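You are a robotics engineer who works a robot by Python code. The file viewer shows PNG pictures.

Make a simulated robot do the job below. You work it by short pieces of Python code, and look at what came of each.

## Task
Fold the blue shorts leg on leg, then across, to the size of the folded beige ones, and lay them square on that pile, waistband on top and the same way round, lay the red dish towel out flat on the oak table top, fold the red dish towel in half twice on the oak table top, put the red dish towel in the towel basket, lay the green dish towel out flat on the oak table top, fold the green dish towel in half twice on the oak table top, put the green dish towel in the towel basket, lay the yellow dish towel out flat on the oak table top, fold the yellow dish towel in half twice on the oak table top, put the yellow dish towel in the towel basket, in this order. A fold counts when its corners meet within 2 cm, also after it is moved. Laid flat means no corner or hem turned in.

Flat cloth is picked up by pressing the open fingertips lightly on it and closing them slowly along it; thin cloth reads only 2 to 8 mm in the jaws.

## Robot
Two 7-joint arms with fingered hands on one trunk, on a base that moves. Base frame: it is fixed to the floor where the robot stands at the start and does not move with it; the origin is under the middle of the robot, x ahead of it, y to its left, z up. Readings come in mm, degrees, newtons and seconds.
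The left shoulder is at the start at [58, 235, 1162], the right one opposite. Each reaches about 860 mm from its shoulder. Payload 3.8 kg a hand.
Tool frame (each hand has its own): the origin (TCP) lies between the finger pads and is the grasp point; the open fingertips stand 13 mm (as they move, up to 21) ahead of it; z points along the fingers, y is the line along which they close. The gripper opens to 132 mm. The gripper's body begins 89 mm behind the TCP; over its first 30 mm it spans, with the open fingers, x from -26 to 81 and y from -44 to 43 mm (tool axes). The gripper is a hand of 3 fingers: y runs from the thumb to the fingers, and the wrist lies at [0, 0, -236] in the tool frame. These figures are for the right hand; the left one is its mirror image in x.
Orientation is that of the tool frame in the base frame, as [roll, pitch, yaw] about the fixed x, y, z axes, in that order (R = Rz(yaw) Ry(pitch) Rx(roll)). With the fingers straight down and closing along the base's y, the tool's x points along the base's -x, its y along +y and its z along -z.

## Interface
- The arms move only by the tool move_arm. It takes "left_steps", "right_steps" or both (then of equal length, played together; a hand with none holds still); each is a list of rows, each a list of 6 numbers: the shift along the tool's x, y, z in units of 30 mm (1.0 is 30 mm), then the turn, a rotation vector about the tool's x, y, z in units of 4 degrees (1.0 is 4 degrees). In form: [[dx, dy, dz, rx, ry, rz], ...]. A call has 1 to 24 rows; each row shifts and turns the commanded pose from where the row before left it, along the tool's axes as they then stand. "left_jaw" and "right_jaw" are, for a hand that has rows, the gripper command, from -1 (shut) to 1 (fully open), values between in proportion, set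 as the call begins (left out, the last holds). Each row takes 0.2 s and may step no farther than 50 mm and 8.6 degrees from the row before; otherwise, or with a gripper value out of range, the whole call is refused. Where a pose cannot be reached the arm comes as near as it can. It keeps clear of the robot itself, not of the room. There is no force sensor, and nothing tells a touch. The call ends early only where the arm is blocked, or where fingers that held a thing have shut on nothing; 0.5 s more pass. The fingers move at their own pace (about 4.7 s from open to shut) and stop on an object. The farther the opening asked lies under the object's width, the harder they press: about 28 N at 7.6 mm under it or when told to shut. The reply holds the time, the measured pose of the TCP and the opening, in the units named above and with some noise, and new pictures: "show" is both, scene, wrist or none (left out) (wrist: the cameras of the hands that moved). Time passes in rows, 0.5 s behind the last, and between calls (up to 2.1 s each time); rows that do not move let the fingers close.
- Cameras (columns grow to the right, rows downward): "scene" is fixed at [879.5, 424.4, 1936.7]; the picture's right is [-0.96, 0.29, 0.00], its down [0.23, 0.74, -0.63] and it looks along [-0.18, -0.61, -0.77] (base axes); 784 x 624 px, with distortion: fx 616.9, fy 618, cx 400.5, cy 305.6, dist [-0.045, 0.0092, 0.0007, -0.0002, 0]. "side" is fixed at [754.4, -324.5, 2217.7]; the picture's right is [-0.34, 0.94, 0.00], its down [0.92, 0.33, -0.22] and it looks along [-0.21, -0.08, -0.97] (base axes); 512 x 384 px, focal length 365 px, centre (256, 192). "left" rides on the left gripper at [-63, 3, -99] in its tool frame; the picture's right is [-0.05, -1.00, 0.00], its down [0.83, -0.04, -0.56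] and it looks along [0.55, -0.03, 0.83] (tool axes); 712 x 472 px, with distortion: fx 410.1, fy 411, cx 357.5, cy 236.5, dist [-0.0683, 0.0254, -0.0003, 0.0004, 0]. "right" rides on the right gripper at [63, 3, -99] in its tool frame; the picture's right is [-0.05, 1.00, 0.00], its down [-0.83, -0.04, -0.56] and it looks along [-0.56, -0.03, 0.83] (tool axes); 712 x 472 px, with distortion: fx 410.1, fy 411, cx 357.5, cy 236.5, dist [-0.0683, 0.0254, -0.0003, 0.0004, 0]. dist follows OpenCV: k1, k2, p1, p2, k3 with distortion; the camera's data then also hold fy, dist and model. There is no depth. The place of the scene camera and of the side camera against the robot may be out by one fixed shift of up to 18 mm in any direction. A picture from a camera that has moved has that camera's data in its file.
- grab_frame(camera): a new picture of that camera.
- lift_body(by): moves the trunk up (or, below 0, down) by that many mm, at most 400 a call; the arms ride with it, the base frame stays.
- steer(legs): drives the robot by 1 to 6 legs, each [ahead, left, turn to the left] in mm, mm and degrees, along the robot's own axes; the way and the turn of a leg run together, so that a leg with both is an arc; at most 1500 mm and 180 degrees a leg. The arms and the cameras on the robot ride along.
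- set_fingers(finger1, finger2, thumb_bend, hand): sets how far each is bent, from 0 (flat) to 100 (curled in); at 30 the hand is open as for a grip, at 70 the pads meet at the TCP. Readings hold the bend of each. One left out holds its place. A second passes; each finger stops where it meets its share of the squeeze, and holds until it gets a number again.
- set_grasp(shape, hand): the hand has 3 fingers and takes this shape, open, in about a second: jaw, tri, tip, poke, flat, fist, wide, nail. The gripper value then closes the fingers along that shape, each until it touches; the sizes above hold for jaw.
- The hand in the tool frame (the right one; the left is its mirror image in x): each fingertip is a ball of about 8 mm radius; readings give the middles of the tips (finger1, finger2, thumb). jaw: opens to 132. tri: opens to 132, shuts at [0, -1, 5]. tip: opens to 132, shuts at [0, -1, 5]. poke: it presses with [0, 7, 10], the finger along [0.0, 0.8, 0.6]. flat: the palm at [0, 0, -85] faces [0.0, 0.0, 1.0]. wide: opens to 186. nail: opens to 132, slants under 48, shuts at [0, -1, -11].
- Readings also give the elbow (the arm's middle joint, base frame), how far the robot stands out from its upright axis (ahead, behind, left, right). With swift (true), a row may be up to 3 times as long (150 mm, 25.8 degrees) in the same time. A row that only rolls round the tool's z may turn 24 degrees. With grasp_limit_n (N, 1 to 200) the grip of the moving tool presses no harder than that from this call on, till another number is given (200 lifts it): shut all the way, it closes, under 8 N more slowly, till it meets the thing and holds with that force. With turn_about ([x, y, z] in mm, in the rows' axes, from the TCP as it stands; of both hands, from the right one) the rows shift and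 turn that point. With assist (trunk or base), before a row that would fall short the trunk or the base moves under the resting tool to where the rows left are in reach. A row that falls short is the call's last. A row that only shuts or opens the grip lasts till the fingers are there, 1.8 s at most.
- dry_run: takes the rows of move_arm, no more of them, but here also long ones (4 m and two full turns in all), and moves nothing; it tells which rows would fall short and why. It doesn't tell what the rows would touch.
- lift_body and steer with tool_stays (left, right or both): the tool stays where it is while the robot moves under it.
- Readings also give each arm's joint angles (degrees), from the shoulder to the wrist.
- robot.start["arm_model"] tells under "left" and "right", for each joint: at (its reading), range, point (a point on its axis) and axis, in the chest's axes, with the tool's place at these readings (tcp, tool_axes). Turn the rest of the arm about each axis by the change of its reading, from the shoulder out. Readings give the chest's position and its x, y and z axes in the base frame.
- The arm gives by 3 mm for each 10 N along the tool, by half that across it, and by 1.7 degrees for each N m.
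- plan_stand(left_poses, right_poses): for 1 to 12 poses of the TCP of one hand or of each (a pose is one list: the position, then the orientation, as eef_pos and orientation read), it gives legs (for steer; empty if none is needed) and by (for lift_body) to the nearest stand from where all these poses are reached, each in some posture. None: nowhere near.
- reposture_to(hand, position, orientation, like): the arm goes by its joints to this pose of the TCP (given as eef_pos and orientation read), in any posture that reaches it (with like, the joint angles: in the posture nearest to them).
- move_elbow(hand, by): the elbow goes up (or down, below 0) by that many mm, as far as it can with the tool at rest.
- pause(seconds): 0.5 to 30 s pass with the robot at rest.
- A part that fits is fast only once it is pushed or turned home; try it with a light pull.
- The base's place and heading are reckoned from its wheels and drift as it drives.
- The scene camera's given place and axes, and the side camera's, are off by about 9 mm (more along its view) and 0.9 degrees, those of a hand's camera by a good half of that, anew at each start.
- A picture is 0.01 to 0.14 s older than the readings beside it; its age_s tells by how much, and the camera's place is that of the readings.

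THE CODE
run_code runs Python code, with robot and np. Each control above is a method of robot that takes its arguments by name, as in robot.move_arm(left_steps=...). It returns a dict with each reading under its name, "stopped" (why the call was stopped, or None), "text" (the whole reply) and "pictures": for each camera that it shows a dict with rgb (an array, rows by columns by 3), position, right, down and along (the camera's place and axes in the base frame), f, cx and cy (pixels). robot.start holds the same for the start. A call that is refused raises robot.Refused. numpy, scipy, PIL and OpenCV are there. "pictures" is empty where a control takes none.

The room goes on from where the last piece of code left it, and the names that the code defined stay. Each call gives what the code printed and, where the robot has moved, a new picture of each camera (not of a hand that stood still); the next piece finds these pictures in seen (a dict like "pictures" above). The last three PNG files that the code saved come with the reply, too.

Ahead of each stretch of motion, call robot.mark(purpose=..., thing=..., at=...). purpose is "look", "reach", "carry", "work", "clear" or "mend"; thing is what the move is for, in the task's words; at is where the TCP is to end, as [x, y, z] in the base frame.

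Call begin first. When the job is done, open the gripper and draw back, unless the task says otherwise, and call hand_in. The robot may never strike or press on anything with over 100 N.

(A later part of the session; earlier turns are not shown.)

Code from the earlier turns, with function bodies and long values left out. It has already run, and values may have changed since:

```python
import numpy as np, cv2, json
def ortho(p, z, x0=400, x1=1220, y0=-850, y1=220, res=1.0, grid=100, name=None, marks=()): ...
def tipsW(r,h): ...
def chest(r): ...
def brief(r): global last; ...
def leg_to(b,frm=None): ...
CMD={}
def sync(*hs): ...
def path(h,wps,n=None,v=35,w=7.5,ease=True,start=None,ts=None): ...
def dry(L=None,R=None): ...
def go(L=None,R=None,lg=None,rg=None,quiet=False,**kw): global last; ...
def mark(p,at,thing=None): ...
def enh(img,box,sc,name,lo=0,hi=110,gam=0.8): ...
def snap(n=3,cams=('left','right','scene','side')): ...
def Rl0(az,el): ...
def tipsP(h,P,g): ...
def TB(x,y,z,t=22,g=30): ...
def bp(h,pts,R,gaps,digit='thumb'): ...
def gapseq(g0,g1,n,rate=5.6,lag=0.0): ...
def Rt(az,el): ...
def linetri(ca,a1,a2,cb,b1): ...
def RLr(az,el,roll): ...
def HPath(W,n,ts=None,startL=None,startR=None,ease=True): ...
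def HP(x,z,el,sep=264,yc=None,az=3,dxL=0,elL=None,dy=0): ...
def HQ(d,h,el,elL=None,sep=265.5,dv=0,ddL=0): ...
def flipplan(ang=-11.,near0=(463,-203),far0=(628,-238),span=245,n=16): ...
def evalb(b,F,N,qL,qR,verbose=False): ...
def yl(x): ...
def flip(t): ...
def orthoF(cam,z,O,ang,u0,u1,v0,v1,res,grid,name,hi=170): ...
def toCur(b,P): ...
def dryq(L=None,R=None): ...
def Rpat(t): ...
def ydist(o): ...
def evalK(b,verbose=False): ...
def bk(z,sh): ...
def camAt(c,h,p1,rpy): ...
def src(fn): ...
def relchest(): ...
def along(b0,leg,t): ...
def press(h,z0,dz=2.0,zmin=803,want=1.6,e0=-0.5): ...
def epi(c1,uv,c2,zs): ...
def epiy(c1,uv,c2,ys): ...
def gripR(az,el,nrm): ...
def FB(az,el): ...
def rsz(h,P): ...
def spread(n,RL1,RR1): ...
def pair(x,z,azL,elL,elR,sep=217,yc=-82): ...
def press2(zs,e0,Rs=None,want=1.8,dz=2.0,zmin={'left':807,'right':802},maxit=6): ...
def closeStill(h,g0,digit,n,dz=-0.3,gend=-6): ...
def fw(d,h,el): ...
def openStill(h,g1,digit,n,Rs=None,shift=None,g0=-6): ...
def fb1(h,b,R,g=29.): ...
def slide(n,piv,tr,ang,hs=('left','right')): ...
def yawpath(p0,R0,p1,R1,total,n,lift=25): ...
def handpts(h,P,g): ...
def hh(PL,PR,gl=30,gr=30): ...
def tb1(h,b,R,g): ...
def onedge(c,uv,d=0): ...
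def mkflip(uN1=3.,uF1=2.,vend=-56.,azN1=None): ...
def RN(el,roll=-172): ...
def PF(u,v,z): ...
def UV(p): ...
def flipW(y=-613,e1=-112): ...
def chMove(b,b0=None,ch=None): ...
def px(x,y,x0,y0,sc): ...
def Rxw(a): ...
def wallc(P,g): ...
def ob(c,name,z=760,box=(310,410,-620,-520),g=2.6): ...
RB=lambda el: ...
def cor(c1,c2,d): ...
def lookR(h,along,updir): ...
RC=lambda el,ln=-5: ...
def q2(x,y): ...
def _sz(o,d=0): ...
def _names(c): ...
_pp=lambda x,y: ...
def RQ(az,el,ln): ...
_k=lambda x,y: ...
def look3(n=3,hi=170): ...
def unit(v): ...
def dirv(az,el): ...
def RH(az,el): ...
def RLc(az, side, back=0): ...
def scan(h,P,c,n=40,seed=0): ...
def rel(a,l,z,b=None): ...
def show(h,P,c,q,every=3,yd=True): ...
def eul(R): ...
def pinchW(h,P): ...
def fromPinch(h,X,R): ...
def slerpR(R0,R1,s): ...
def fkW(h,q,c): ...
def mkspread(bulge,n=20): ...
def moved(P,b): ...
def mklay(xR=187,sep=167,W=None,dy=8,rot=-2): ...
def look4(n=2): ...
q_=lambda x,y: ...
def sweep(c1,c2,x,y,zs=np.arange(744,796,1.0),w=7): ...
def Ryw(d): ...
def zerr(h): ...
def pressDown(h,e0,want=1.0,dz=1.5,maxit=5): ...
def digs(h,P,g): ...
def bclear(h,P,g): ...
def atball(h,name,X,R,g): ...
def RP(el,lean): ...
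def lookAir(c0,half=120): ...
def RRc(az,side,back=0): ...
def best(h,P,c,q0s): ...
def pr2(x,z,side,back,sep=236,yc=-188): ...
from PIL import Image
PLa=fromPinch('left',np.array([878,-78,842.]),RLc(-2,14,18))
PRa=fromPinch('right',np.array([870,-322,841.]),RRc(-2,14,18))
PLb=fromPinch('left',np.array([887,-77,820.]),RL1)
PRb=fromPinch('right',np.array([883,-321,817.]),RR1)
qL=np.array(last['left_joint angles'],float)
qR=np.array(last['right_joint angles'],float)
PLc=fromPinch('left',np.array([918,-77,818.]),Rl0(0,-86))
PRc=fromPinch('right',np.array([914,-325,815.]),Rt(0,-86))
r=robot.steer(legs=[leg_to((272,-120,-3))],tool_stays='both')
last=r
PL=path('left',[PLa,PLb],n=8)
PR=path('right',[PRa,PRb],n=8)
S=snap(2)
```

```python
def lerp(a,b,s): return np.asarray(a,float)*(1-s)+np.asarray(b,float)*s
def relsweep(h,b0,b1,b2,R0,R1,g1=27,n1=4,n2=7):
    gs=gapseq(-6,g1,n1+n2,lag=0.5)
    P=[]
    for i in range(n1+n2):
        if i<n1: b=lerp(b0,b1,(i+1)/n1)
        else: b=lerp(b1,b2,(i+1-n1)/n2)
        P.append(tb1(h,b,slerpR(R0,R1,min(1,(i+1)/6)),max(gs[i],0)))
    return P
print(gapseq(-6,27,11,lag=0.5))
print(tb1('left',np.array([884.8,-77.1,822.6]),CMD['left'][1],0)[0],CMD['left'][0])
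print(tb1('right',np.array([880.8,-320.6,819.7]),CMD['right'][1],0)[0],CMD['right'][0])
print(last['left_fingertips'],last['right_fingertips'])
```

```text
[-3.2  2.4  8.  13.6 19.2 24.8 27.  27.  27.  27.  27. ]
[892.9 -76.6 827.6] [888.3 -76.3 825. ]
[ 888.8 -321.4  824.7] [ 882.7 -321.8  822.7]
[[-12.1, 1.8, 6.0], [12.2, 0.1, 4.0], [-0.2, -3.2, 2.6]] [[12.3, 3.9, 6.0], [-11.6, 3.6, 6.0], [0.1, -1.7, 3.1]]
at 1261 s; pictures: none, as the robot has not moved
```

```python
def relsweep(h,b0,b1,b2,R0,R1,g1=27,n1=4,n2=7):
    gs=gapseq(-10,g1,n1+n2,lag=0.5)
    P=[]
    for i in range(n1+n2):
        if i<n1: b=lerp(b0,b1,(i+1)/n1)
        else: b=lerp(b1,b2,(i+1-n1)/n2)
        P.append(tb1(h,b,slerpR(R0,R1,min(1,(i+1)/6)),gs[i]))
    return P
RLs=Rl0(1,-82); RRs=Rt(1,-82)
PL=relsweep('left',[884.8,-77.1,822.6],[886,-76.5,819],[908,-74,815.5],CMD['left'][1],RLs)
PR=relsweep('right',[880.8,-320.6,819.7],[883,-321,815.5],[906,-323,811.5],CMD['right'][1],RRs)
# lift clear
PL+=path('left',[tb1('left',np.array([912,-74,835.]),RLs,27),tb1('left',np.array([893,-72,872.]),Rl0(1,-86),27)],n=5,start=PL[-1])
PR+=path('right',[tb1('right',np.array([910,-323,831.]),RRs,27),tb1('right',np.array([893,-325,868.]),Rt(1,-86),27)],n=5,start=PR[-1])
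print(rsz('left',PL),rsz('right',PR))
for P,h in((PL,'left'),(PR,'right')):
    gs=gapseq(-10,27,len(P),lag=0.5)
    print([tipsP(h,p,g)[:,2].min().round(1) for p,g in zip(P,gs)])
ok=dry(PL,PR)
if ok:
    mark('clear',PR[-1][0])
    go(PL,PR,lg=27,rg=27)
    S=snap(3)
    ortho(S['left'],802,x0=800,x1=960,y0=-220,y1=-20,res=0.2,grid=20,name='a.png')
    ortho(S['right'],802,x0=800,x1=960,y0=-380,y1=-180,res=0.2,grid=20,name='b.png')
    ortho(S['side'],802,x0=420,x1=1020,y0=-480,y1=80,res=0.6,grid=50,name='c.png')
```

```text
([2, 3, 3, 3, 6, 6, 6, 3, 3, 3, 3, 8, 14, 14, 16, 9], [1.6, 1.6, 1.6, 1.6, 1.6, 1.6, 0.0, 0.0, 0.0, 0.0, 0.0, 0.0, 0.3, 1.5, 1.5, 0.7]) ([3, 3, 3, 3, 6, 6, 6, 4, 3, 3, 3, 8, 14, 14, 15, 9], [1.6, 1.6, 1.6, 1.6, 1.6, 1.6, 0.0, 0.0, 0.0, 0.0, 0.0, 0.0, 0.2, 1.5, 1.5, 0.8])
[np.float64(820.7), np.float64(820.7), np.float64(820.1), np.float64(819.1), np.float64(818.6), np.float64(818.1), np.float64(817.6), np.float64(817.1), np.float64(816.6), np.float64(816.1), np.float64(815.6), np.float64(823.2), np.float64(837.7), np.float64(851.9), np.float64(865.6), np.float64(872.2)]
[np.float64(817.7), np.float64(817.5), np.float64(816.7), np.float64(815.6), np.float64(815.1), np.float64(814.5), np.float64(813.9), np.float64(813.3), np.float64(812.8), np.float64(812.2), np.float64(811.6), np.float64(819.0), np.float64(833.4), np.float64(847.7), np.float64(861.5), np.float64(868.2)]
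every row is in reach
t 1265.1 stopped None base [273.9, -125.4, -3.1] chest [287.6, -122.8, 1144.9] trunk [-441.0, 40.0]
  left [914.0, -71.9, 879.1] [175.8, -0.1, 91.1] gap 26.9 q [ 98.  30. -69.  52.  80. -86.  47.] el [ 667.  119. 1124.]
  right [914.5, -324.9, 874.6] [175.7, -0.1, 91.1] gap 28.5 q [ 84.  30. -36.  53.  54. -98.  25.] el [ 622. -434. 1064.]
  err left [-0.4 -0.3  1. ] [ 0.1 -0.2  0.1] gap 26.9 tipz [875.9 875.2 873.3]
  err right [ 0.1 -0.3  0.5] [ 0.1 -0.3  0.1] gap 28.5 tipz [871.5 870.7 868.8]
at 1265 s; pictures: scene, right, left, side, a.png, b.png, c.png
```

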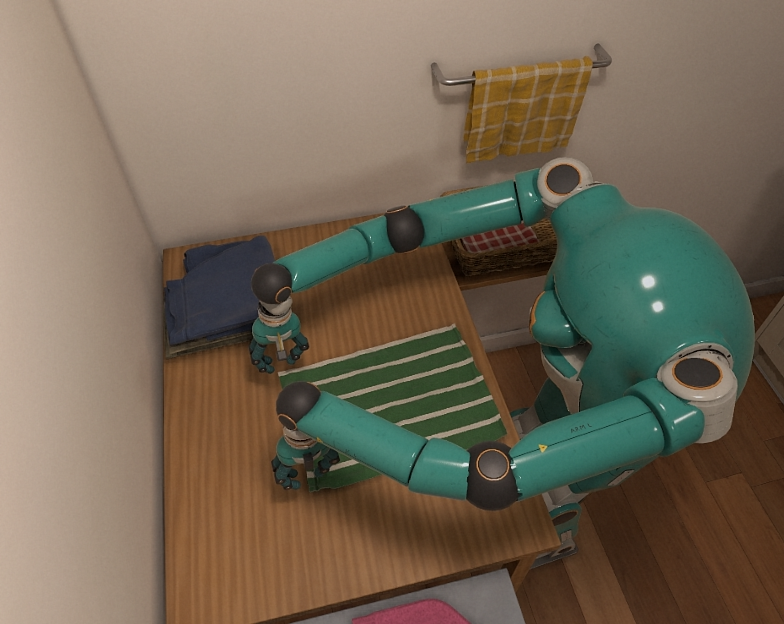

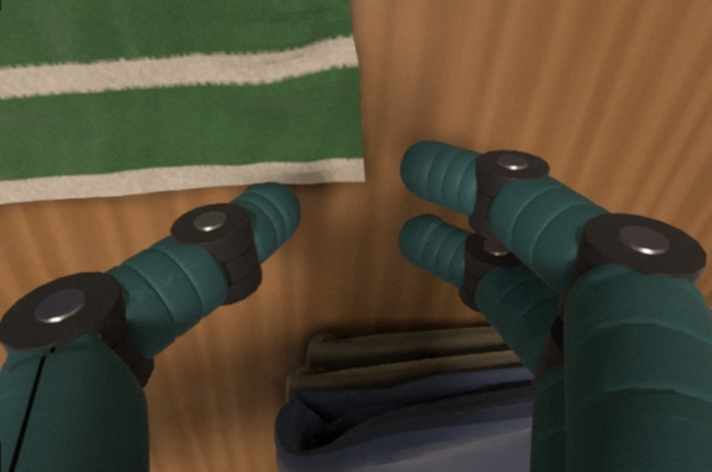

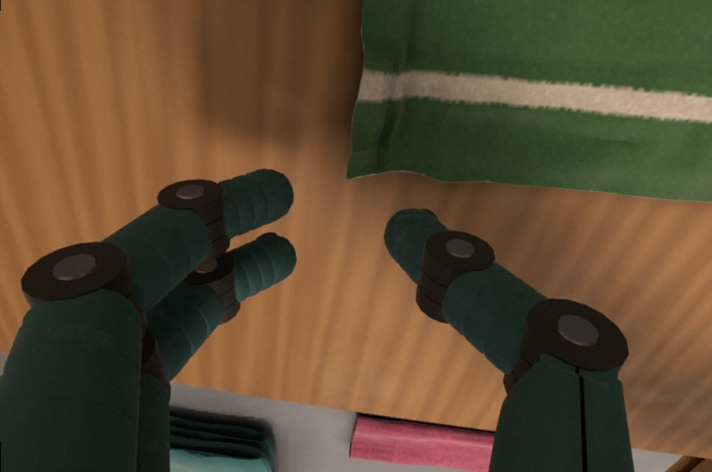

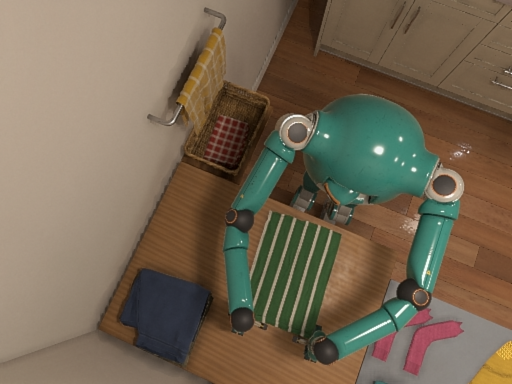

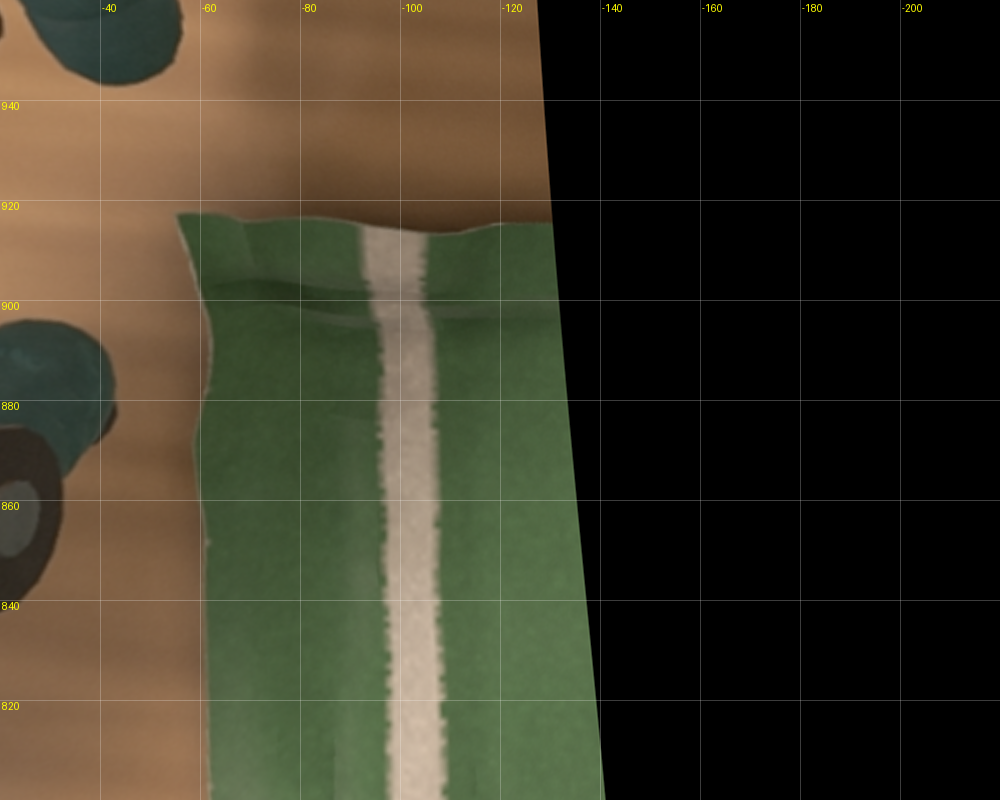

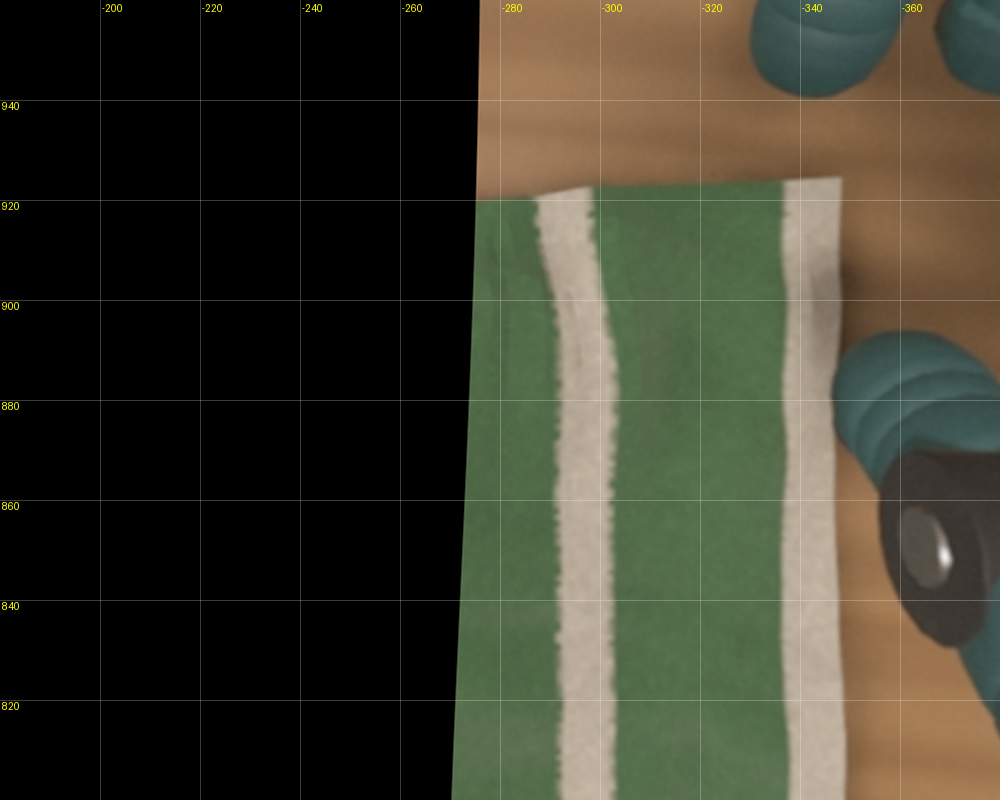

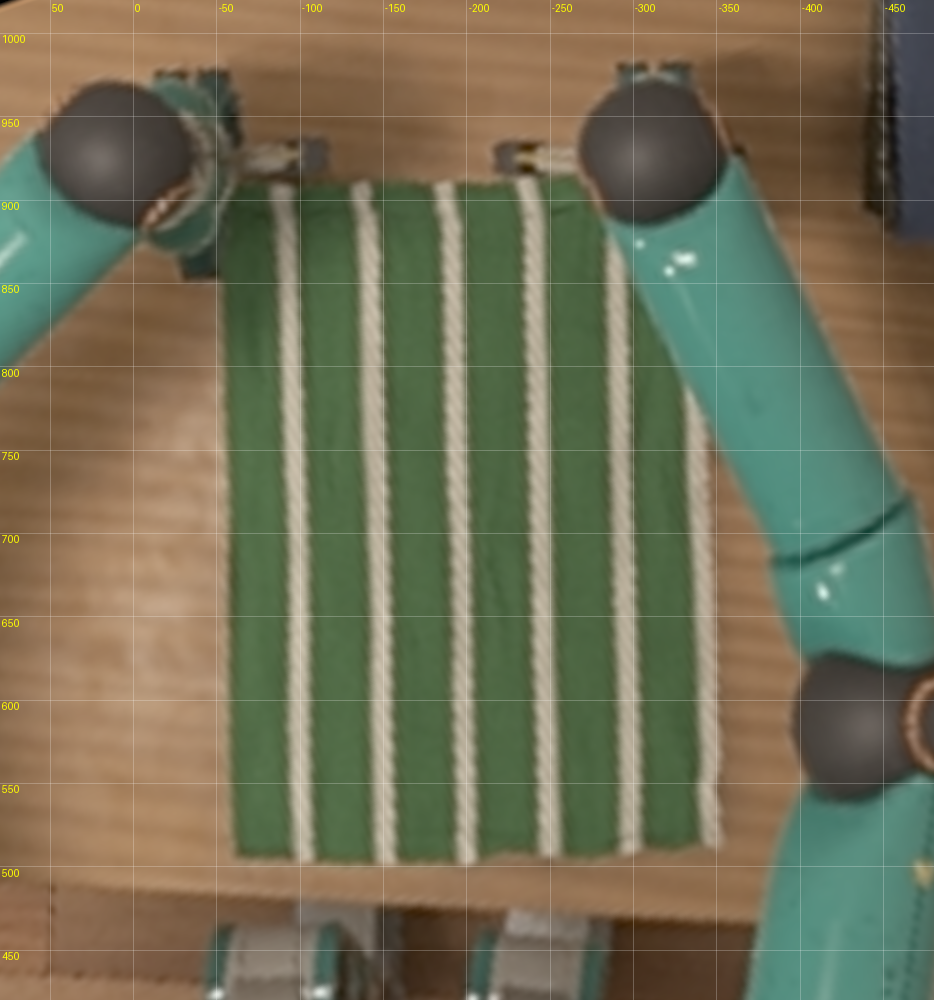

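```python
import dis,io
def brief_dis(fn):
    s=io.StringIO(); 
    out=[]
    for ins in dis.get_instructions(fn):
        if ins.opname in('LOAD_GLOBAL','LOAD_FAST','LOAD_CONST','LOAD_ATTR','LOAD_METHOD','STORE_FAST','BINARY_OP','COMPARE_OP','LOAD_DEREF','STORE_DEREF','LOAD_FAST_LOAD_FAST','RETURN_VALUE','KW_NAMES','BINARY_SUBSCR','STORE_SUBSCR','CALL','FOR_ITER'):
            t={'STORE_FAST':'=>','STORE_DEREF':'=>'}.get(ins.opname,'')
            a=ins.argrepr if ins.argrepr else {'BINARY_SUBSCR':'[]','STORE_SUBSCR':'[]=','CALL':'()','RETURN_VALUE':'RET'}.get(ins.opname,'')
            if ins.opname=='FOR_ITER': a='FOR'
            out.append(t+a.replace('NULL + ','')+(';' if t else ''))
    print(fn.__name__,':',' '.join(out)); print()
for fn in (closeStill,openStill,press2,zerr,tb1,fb1,go): brief_dis(fn)
```

```text
closeStill : CMD h [] digit 'fingers' bool(==) 1 -1 =>sg; p, R np array + NULL|self 0 sg, g0 2 / 8.3 + * 4.6 () @ + np array + NULL|self 0 0 dz () + =>b; bp + NULL h, b n * R gapseq + NULL g0, gend n 0.3 ('lag',) digit ('digit',) RET

openStill : CMD h [] digit 'fingers' bool(==) 1 -1 =>sg; p, R np array + NULL|self 0 sg, g0 2 / 8.3 + * 4.6 () @ + =>b; range + NULL n () FOR shift shift, i 1 + * n / 0 + =>pts; =>i; bp + NULL h, pts Rs Rs R gapseq + NULL g0, g1 n 0.3 ('lag',) digit ('digit',) RET =>i;

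press2 : dict + NULL zs () FOR False =>done; =>h; range + NULL maxit () FOR =>it; z FOR np array + NULL|self CMD h [] 0 [] 0 [] CMD h [] 0 [] 1 [] z, h [] () Rs get + NULL|self h CMD h [] 1 [] () =>P; =>h; go + NULL P get + NULL|self 'left' () P get + NULL|self 'right' () True ('quiet',) z FOR =>h; pose + NULL last h () 0 [] 2 [] z, h [] - e0, h [] - =>e; print + NULL h round + NULL z, h [] 1 () 'preload' round + NULL e 2 () 'tipz' tipsW + NULL last h () None None 2 [] round + NULL|self 1 () () e, want 0.35 - bool(>=) z, h [] zmin, h [] bool(<=) True done, h []= z, h [] e 0.5 bool(<) dz want, e - 1.25 * -= []= all + NULL done values + NULL|self () () =>h; =>h;

zerr : pose + NULL last h () 0 [] 2 [] CMD h [] 0 [] 2 [] - RET

tb1 : bp + NULL h np array + NULL|self b float () R, g 'thumb' ('digit',) 0 [] RET

fb1 : bp + NULL h np array + NULL|self b float () R, g 'fingers' ('digit',) 0 [] RET

go : kw update + NULL|self mk + NULL L, R () () lg jaw + NULL lg () kw 'left_jaw' []= rg jaw + NULL rg () kw 'right_jaw' []= robot move_arm () kw =>r; quiet r brief + NULL r () 'left' L 'right' R FOR P np array + NULL|self P -1 [] 0 [] float () P -1 [] 1 [] CMD h []= pose + NULL r, h () print + NULL '  err' h, p CMD h [] 0 [] - np degrees + NULL|self Rot from_matrix + NULL|self Rm CMD h [] 1 [] T @ () as_rotvec + NULL|self () () 'gap' r, h '_finger_gap' + [] 'tipz' tipsW + NULL r, h () None None 2 [] () r 'stopped' [] print + NULL 'STOPPED' r 'stopped' [] r 'text' [] None 600 () sync + NULL () r RET
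at 1265 s; pictures: none, as the robot has not moved
```

```python
AZ=1.7
RLv=Rl0(AZ,-88); RRv=Rt(AZ,-88)
gL=26; gR=26
PL=path('left',[tb1('left',[882,-79,835],RLv,gL),tb1('left',[882,-79,815],RLv,gL)],n=6)
PR=path('right',[tb1('right',[888.5,-327.5,831],RRv,gR),tb1('right',[888.5,-327.5,811],RRv,gR)],n=6)
mark('reach',PR[-1][0])
go(PL,PR)
e0={h:zerr(h) for h in('left','right')}; print(e0)
zs={'left':CMD['left'][0][2]-4.5,'right':CMD['right'][0][2]-5}
press2(zs,e0,Rs={'left':RLv,'right':RRv},want=1.8,dz=1.5)
print(tipsW(last,'left'),tipsW(last,'right'))
```

```text
t 1266.7 stopped None base [273.9, -125.4, -3.1] chest [287.6, -122.7, 1145.0] trunk [-441.0, 40.0]
  left [902.7, -78.4, 820.3] [177.8, 0.2, 91.4] gap 26.9 q [ 93.  26. -69.  49.  79. -83.  46.] el [ 662.  108. 1092.]
  right [909.5, -327.2, 817.1] [177.8, 0.2, 91.5] gap 28.5 q [ 81.  28. -38.  48.  53. -93.  22.] el [ 618. -424. 1043.]
  err left [-0.4 -0.  -0. ] [-0.2 -0.2 -0.3] gap 26.9 tipz [816.4 815.6 815.3]
  err right [-0.1 -0.3  0.8] [-0.2 -0.2 -0.2] gap 28.5 tipz [813.1 812.5 812.1]
{'left': np.float64(-0.040557084051329184), 'right': np.float64(0.7594429159488527)}
  err left [-0.4 -0.1  1.5] [-0.2 -0.1 -0.3] gap 26.9 tipz [813.4 812.5 812.4]
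  err right [0.4 0.3 0.2] [-0.2 -0.2 -0.2] gap 28.5 tipz [807.5 806.9 806.5]
left 815.8 preload 1.5 tipz [813.4 812.5 812.4]
right 811.3 preload -0.6 tipz [807.5 806.9 806.5]
  err left [-0.7 -0.1  1.4] [-0.2 -0.1 -0.3] gap 26.9 tipz [813.3 812.4 812.3]
  err right [0.2 0.3 0.6] [-0.2 -0.2 -0.2] gap 28.5 tipz [806.4 805.8 805.4]
left 815.8 preload 1.4 tipz [813.3 812.4 812.3]
right 809.8 preload -0.2 tipz [806.4 805.8 805.4]
  err left [-0.8 -0.1  2. ] [-0.2 -0.1 -0.3] gap 26.9 tipz [813.4 812.5 812.1]
  err right [-0.1  0.3  1.8] [-0.2 -0.2 -0.1] gap 28.5 tipz [806.1 805.5 805.1]
left 815.3 preload 2.0 tipz [813.4 812.5 812.1]
right 808.3 preload 1.0 tipz [806.1 805.5 805.1]
  err left [-0.9 -0.2  1.8] [-0.2 -0.1 -0.2] gap 26.9 tipz [813.2 812.3 811.9]
  err right [-0.3  0.3  2.7] [-0.2 -0.1 -0.1] gap 28.5 tipz [806.  805.3 805.7]
left 815.3 preload 1.8 tipz [813.2 812.3 811.9]
right 807.3 preload 1.9 tipz [806.  805.3 805.7]
[[924.9 -89.6 813.2]
 [922.9 -65.8 812.3]
 [880.4 -79.4 811.9]] [[ 931.8 -314.3  806. ]
 [ 931.1 -337.8  805.3]
 [ 887.  -327.3  805.7]]
at 1269 s; pictures: scene, right, left, side
```

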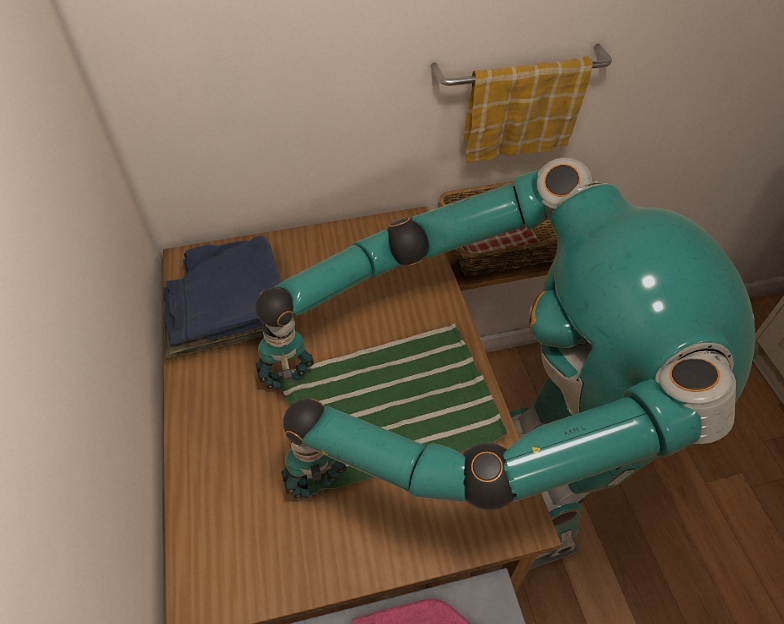

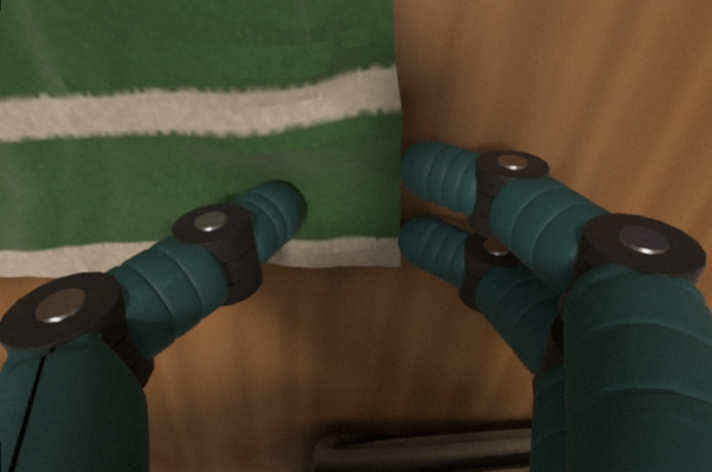

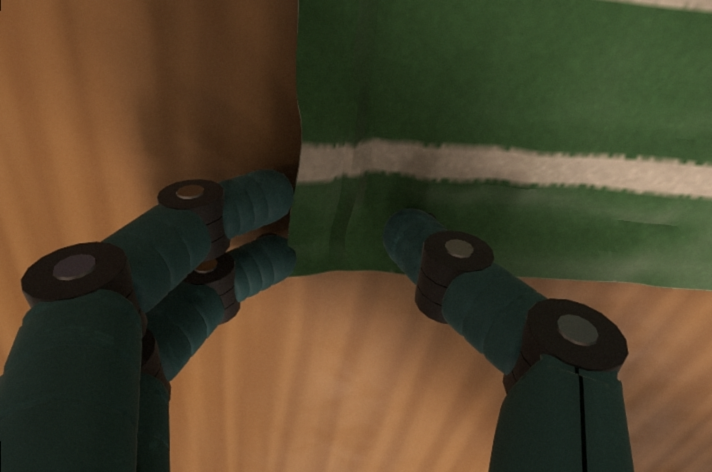

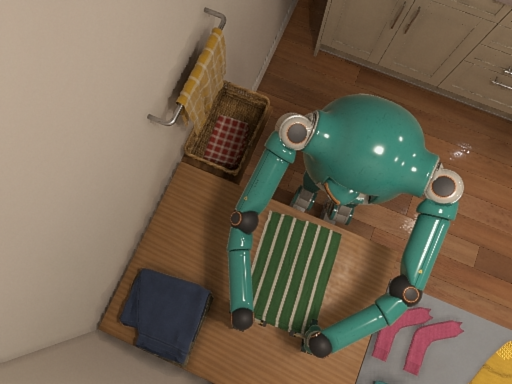

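```python
mark('work',CMD['right'][0])
PL=closeStill('left',26,'thumb',9); PR=closeStill('right',27,'thumb',9)
go(PL,PR,lg=-8,rg=-8)
print(last['left_fingertips'],last['right_fingertips'])
```

```text
t 1271.0 stopped None base [273.9, -125.4, -3.1] chest [286.8, -122.3, 1145.0] trunk [-441.0, 40.0]
  left [886.9, -78.7, 817.1] [177.8, 0.0, 91.5] gap 0.0 q [ 92.  28. -69.  56.  78. -83.  50.] el [ 661.  124. 1087.]
  right [892.4, -326.7, 809.8] [178.1, -0.1, 91.7] gap 0.0 q [ 78.  29. -37.  55.  53. -95.  25.] el [ 609. -439. 1028.]
  err left [-0.2  0.1  2.6] [ 0.  -0.2 -0.2] gap 0.0 tipz [811.4 811.  812.5]
  err right [-0.7  0.7  3.3] [0.1 0.1 0. ] gap 0.0 tipz [804.4 804.  805.5]
[[-12.1, 5.5, 5.9], [11.9, 3.5, 6.2], [0.3, -4.6, 4.4]] [[11.9, 6.3, 5.6], [-12.4, 6.8, 6.0], [-0.1, -8.2, 4.0]]
at 1271 s; pictures: scene, right, left, side
```

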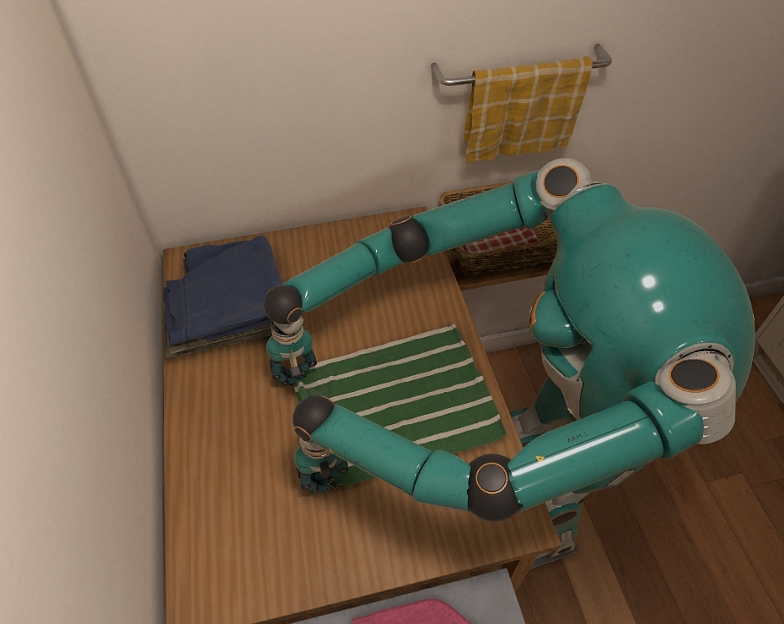

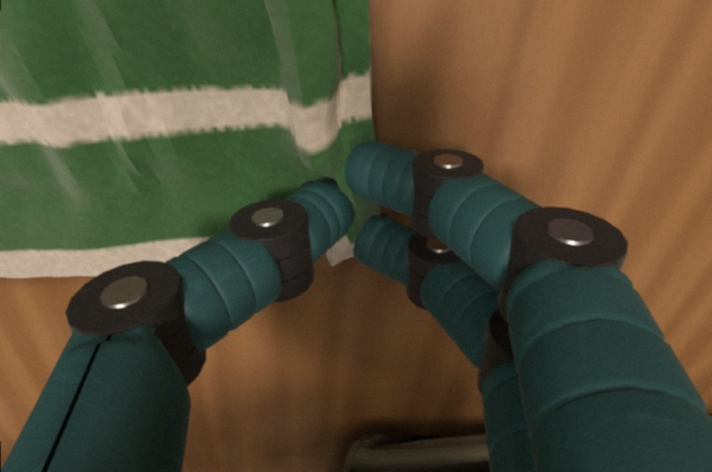

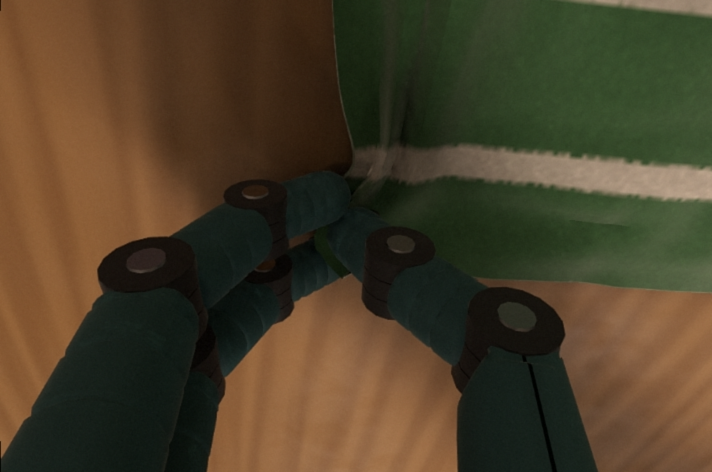

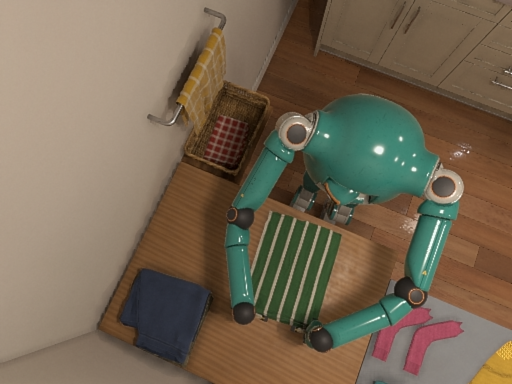

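```python
S=snap(6,('left','right'))
enh(S['left']['rgb'],(250,100,450,300),5,'a.png',hi=90)
enh(S['right']['rgb'],(250,80,450,280),5,'b.png',hi=170)
```

```text
at 1271 s; pictures: a.png, b.png
```

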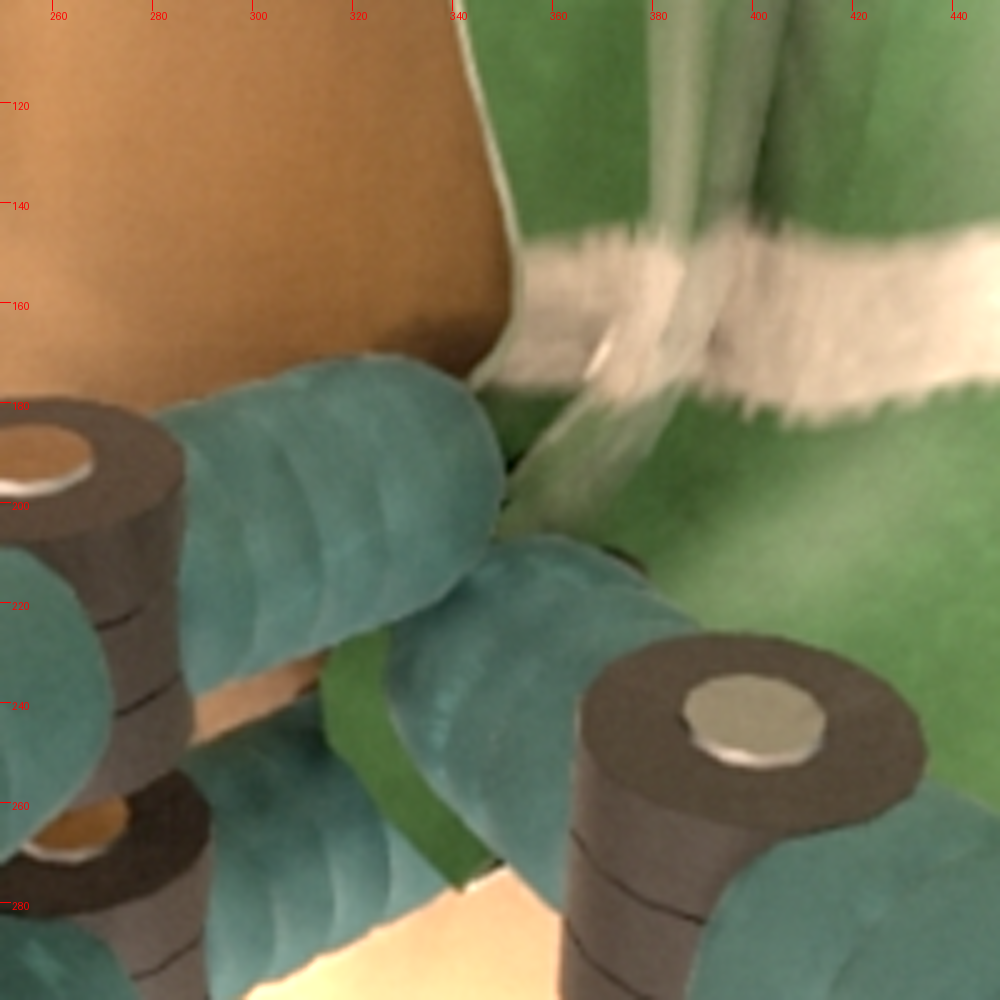

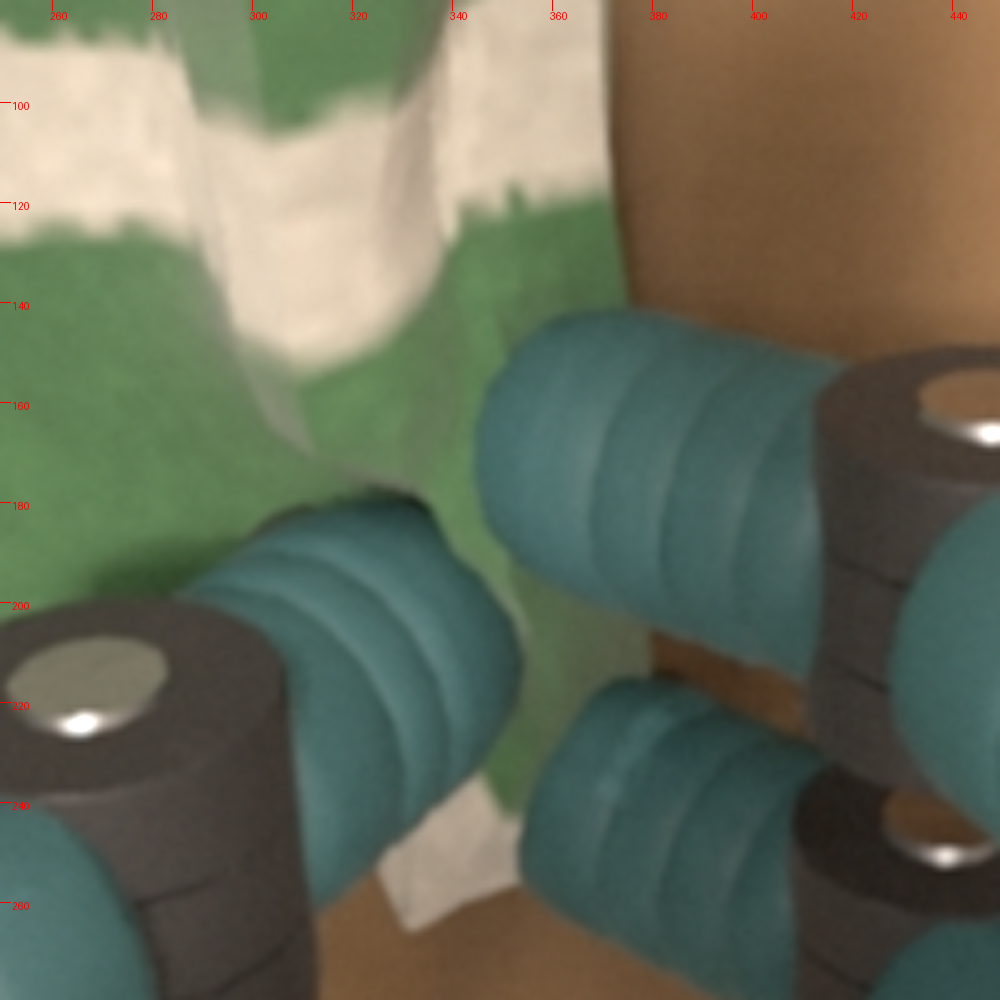

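```python
ax=np.array([np.cos(np.radians(AZ)),np.sin(np.radians(AZ)),0]); lat=np.array([-ax[1],ax[0],0]); Z=np.array([0,0,1.])
L0=np.array([886.9,-78.7,817.]); R0=np.array([892.4,-326.7,811.])
def fp(d,h,el): return (L0-ax*d+Z*h,Rl0(AZ,el)),(R0-ax*d+Z*h,Rt(AZ,el))
W=[fp(4,12,-88),fp(22,42,-86),fp(55,72,-82),fp(92,88,-78)]
PL=path('left',[w[0] for w in W],n=9); PR=path('right',[w[1] for w in W],n=9)
print(rsz('left',PL))
if dry(PL,PR):
    mark('work',PR[-1][0])
    go(PL,PR)
    print(last['left_fingertips'],last['right_fingertips'])
```

```text
([9, 17, 17, 17, 17, 17, 16, 17, 9], [0.0, 0.6, 1.0, 1.3, 1.5, 1.5, 1.7, 1.7, 0.8])
every row is in reach
t 1273.3 stopped None base [273.9, -125.4, -3.1] chest [287.6, -122.6, 1145.6] trunk [-441.0, 40.0]
  left [794.5, -81.6, 905.7] [168.2, -0.1, 91.6] gap 0.0 q [ 94.  44. -68.  99.  74. -90.  79.] el [ 654.  201. 1130.]
  right [799.9, -329.7, 899.5] [168.1, -0.1, 91.7] gap 0.0 q [  71.   50.  -39.  102.   63. -101.   50.] el [ 563. -547. 1045.]
  err left [-0.4 -0.2  0.7] [ 0.1  0.2 -0.1] gap 0.0 tipz [901.3 900.4 900.5]
  err right [-0.5 -0.3  0.5] [0.1 0.1 0. ] gap 0.0 tipz [895.3 895.  894.6]
[[-11.5, 3.4, 5.2], [11.9, 3.5, 6.2], [0.3, -4.6, 4.4]] [[11.9, 6.3, 5.6], [-12.4, 6.8, 6.0], [0.3, -7.0, 3.5]]
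at 1273 s; pictures: scene, right, left, side
```

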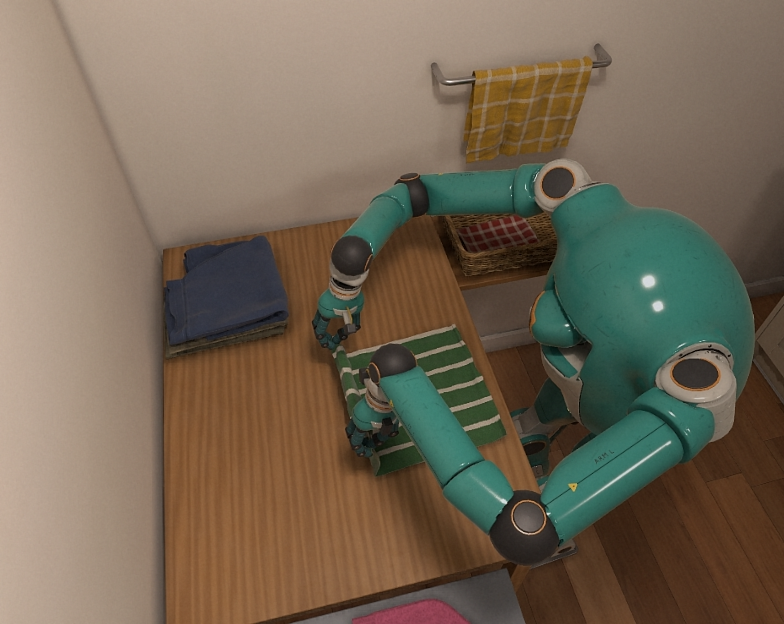

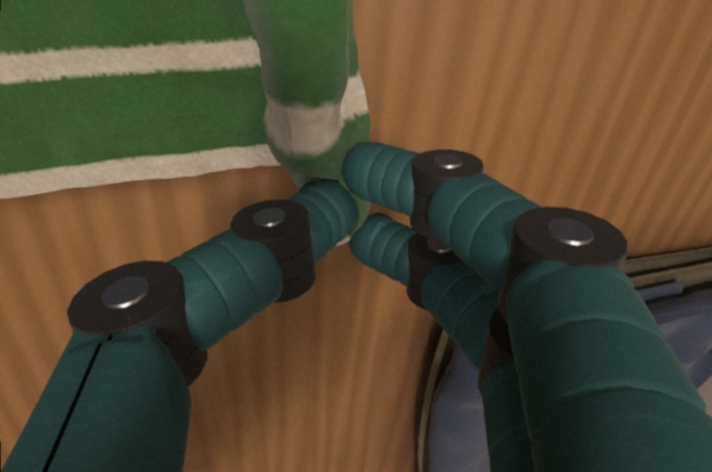

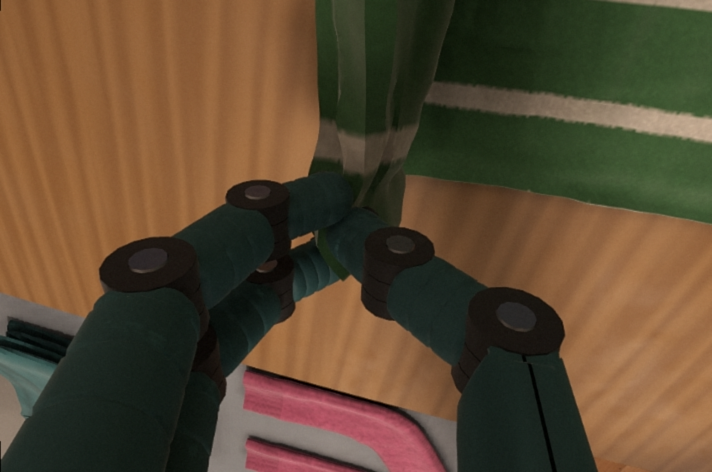

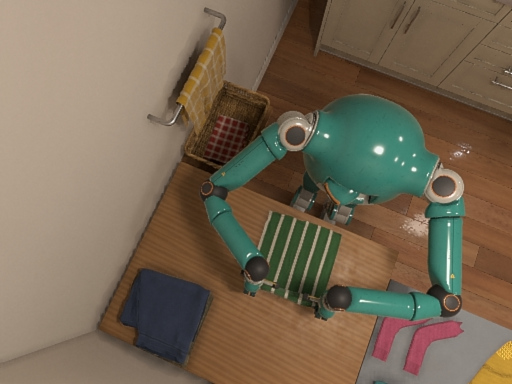

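```python
b0=np.array(last['robot x, y, heading'])
b1=(b0[0]-135*ax[0],b0[1]-135*ax[1],b0[2])
c=chMove(b1)
qL=np.array(last['left_joint angles'],float); qR=np.array(last['right_joint angles'],float)
W=[fp(227,88,-78),fp(275,62,-68),fp(318,28,-58),fp(352,12,-58)]
PL=path('left',[w[0] for w in W[1:]],n=10,start=W[0][0]); PR=path('right',[w[1] for w in W[1:]],n=10,start=W[0][1])
show('left',PL,c,qL); show('right',PR,c,qR)
```

```text
l 2 0.1 [ 91.  45. -71. 113.  64. -90.  92.] el [ 515.  209. 1117.] tcp [624. -87. 886.] 576 (582, 941, 651)
l 5 0.1 [ 88.  43. -78. 125.  48. -94. 105.] el [ 512.  204. 1092.] tcp [585. -88. 857.] 559 (580, 936, 645)
l 8 0.1 [ 85.  39. -84. 131.  39. -99. 114.] el [ 510.  190. 1066.] tcp [543. -89. 832.] 551 (583, 921, 640)
l 9 0.0 [  85.   39.  -84.  132.   38. -100.  115.] el [ 510.  187. 1063.] tcp [535. -89. 829.] 550 (583, 919, 640)
r 2 0.1 [ 62.  53. -38. 117.  56. -97.  57.] el [ 393. -579. 1024.] tcp [ 629. -335.  880.] 64 (162, 147, 403)
r 5 0.1 [ 51.  57. -40. 131.  41. -92.  64.] el [ 349. -602.  999.] tcp [ 590. -336.  851.] 40 (167, 121, 397)
r 8 0.1 [ 43.  58. -43. 139.  30. -90.  68.] el [ 313. -615.  983.] tcp [ 548. -337.  826.] 27 (173, 106, 392)
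r 9 0.1 [ 42.  58. -44. 140.  29. -90.  69.] el [ 308. -617.  981.] tcp [ 541. -337.  823.] 25 (173, 104, 392)
at 1273 s; pictures: none, as the robot has not moved
```

```python
W=[fp(92,88,-78),fp(160,95,-76),fp(227,86,-72),fp(275,62,-66),fp(318,28,-58),fp(352,12,-58)]
PL=path('left',[w[0] for w in W[1:]],n=14,start=W[0][0]); PR=path('right',[w[1] for w in W[1:]],n=14,start=W[0][1])
SW=[fp(352,14,-75),fp(380,10,-90),fp(430,10,-90)]
SL=path('left',[w[0] for w in SW],n=6,start=PL[-1]); SR=path('right',[w[1] for w in SW],n=6,start=PR[-1])
for b in [(120,-60,-8),(125,-40,-14),(110,-70,-3)]:
    c=chMove(b); print(b)
    show('left',[W[0][0]]*3+PL+SL,c,qL,every=5); show('right',[W[0][1]]*3+PR+SR,c,qR,every=5)
```

```text
(120, -60, -8)
l 4 0.1 [ 99.  32. -69.  63.  74. -85.  62.] el [ 534.  158. 1136.] tcp [763. -82. 910.] 643 (629, 891, 664)
l 9 0.1 [ 95.  40. -71.  98.  67. -89.  88.] el [ 531.  207. 1128.] tcp [655. -86. 902.] 588 (588, 940, 654)
l 14 0.1 [ 90.  35. -82. 119.  44. -97. 114.] el [ 526.  192. 1084.] tcp [565. -88. 843.] 554 (582, 924, 642)
l 19 0.2 [ 87.  36. -74. 113.  65. -92. 104.] el [ 522.  207. 1074.] tcp [532. -89. 830.] 562 (582, 939, 646)
l 22 0.1 [ 84.  35. -72. 118.  73. -93. 109.] el [ 518.  201. 1058.] tcp [457. -91. 827.] 556 (579, 933, 644)
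r 4 0.1 [ 86.  37. -42.  58.  60. -90.  21.] el [ 435. -425. 1085.] tcp [ 768. -330.  904.] 223 (252, 302, 416)
r 9 0.1 [ 68.  51. -37.  99.  59. -93.  40.] el [ 360. -516. 1042.] tcp [ 661. -334.  896.] 126 (192, 208, 406)
r 14 0.1 [ 45.  61. -36. 127.  40. -80.  54.] el [ 255. -568. 1001.] tcp [ 570. -336.  837.] 74 (182, 150, 394)
r 19 0.2 [ 53.  59. -38. 119.  60. -94.  50.] el [ 292. -555. 1013.] tcp [ 537. -337.  824.] 87 (181, 165, 398)
r 22 0.1 [  50.   62.  -38.  125.   70. -100.   54.] el [ 274. -568. 1018.] tcp [ 463. -339.  821.] 74 (168, 151, 396)
(125, -40, -14)
l 4 0.2 [ 97.  39. -68.  71.  74. -87.  68.] el [ 562.  176. 1136.] tcp [763. -82. 910.] 643 (629, 911, 664)
l 9 0.1 [ 94.  44. -70. 103.  67. -91.  93.] el [ 560.  211. 1128.] tcp [655. -86. 902.] 588 (588, 945, 654)
l 14 0.1 [  89.   37.  -82.  122.   45. -100.  119.] el [ 555.  181. 1084.] tcp [565. -88. 843.] 554 (582, 915, 642)
l 19 0.2 [ 85.  39. -73. 116.  65. -93. 109.] el [ 552.  202. 1071.] tcp [532. -89. 830.] 562 (582, 936, 646)
l 22 0.1 [ 82.  37. -71. 121.  73. -94. 115.] el [ 547.  194. 1053.] tcp [457. -91. 827.] 556 (579, 927, 644)
r 4 19.7 [106.  14. -44.   2.  62. -80.  -6.] el [ 450. -287. 1159.] tcp [ 768. -330.  904.] 362 (363, 441, 417)
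r 9 104.4 [106.  15. -42.   2.  62. -91.  -9.] el [ 450. -293. 1158.] tcp [ 661. -334.  896.] 356 (361, 435, 407)
r 14 193.7 [ 98.  17. -35.   2.  61. -90. -19.] el [ 446. -317. 1121.] tcp [ 570. -336.  837.] 331 (340, 411, 364)
r 19 156.7 [  97.   13.  -35.    2.   53. -100.  -12.] el [ 445. -302. 1107.] tcp [ 537. -337.  824.] 346 (361, 426, 393)
r 22 175.8 [  93.   13.  -34.    2.   50. -110.  -12.] el [ 441. -305. 1086.] tcp [ 463. -339.  821.] 342 (362, 423, 389)
(110, -70, -3)
l 4 0.1 [102.  23. -69.  51.  74. -83.  54.] el [ 502.  131. 1138.] tcp [763. -82. 910.] 643 (629, 863, 664)
l 9 0.1 [ 97.  34. -71.  92.  67. -88.  82.] el [ 501.  201. 1128.] tcp [655. -86. 902.] 588 (588, 932, 654)
l 14 0.1 [ 91.  32. -82. 115.  44. -94. 109.] el [ 495.  199. 1085.] tcp [565. -88. 843.] 554 (582, 930, 642)
l 19 0.2 [ 89.  33. -75. 108.  65. -90.  98.] el [ 492.  208. 1078.] tcp [532. -89. 830.] 562 (582, 939, 646)
l 22 0.1 [ 86.  32. -73. 114.  74. -92. 103.] el [ 488.  206. 1062.] tcp [457. -91. 827.] 556 (579, 937, 643)
r 4 0.0 [ 82.  42. -40.  63.  60. -91.  24.] el [ 442. -440. 1080.] tcp [ 768. -330.  904.] 210 (240, 288, 416)
r 9 0.1 [ 65.  56. -35. 102.  60. -93.  43.] el [ 368. -527. 1044.] tcp [ 661. -334.  896.] 115 (182, 198, 406)
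r 14 0.2 [ 41.  64. -33. 129.  39. -80.  58.] el [ 268. -579. 1009.] tcp [ 570. -336.  837.] 63 (169, 140, 394)
r 19 0.2 [ 49.  63. -35. 121.  61. -93.  53.] el [ 303. -566. 1020.] tcp [ 537. -337.  824.] 76 (169, 155, 398)
r 22 0.1 [ 46.  66. -35. 127.  70. -98.  57.] el [ 285. -578. 1026.] tcp [ 463. -339.  821.] 64 (157, 141, 396)
at 1273 s; pictures: none, as the robot has not moved
```

```python
mark('work',W[3][1][0])
r=robot.steer(legs=[leg_to((125,-68,-7))],tool_stays='both'); last=r; sync(); brief(r)
c=chest(last); qL=np.array(last['left_joint angles'],float); qR=np.array(last['right_joint angles'],float)
PL=path('left',[w[0] for w in W[1:4]],n=9); PR=path('right',[w[1] for w in W[1:4]],n=9)
show('right',PR,c,qR,every=4)
print(rsz('left',PL),dry(PL,PR))
S=snap(2)
ortho(S['side'],802,x0=420,x1=1020,y0=-480,y1=80,res=0.6,grid=50,name='c.png')
```

```text
t 1277.7 stopped None base [120.0, -62.4, -6.8] chest [132.5, -66.1, 1146.0] trunk [-441.0, 40.0]
  left [788.4, -79.1, 905.4] [167.8, -0.1, 91.8] gap 0.0 q [101.  27. -68.  50.  75. -83.  53.] el [ 526.  129. 1136.]
  right [795.6, -327.3, 899.6] [168.0, 0.1, 92.0] gap 0.0 q [ 91.  32. -44.  43.  60. -87.  16.] el [ 456. -394. 1101.]
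r 3 0.1 [ 77.  46. -40.  82.  61. -93.  33.] el [ 405. -483. 1062.] tcp [ 715. -332.  905.] 161 (208, 243, 411)
r 7 0.1 [ 60.  56. -36. 112.  55. -90.  47.] el [ 332. -545. 1029.] tcp [ 627. -335.  880.] 97 (177, 177, 402)
r 8 0.1 [ 58.  57. -36. 115.  53. -89.  49.] el [ 322. -551. 1024.] tcp [ 618. -335.  873.] 91 (177, 171, 400)
every row is in reach
([12, 23, 23, 23, 23, 23, 22, 23, 12], [0.3, 0.7, 0.7, 1.2, 1.4, 1.4, 2.4, 2.6, 1.3]) True
at 1278 s; pictures: scene, right, left, side, c.png
```

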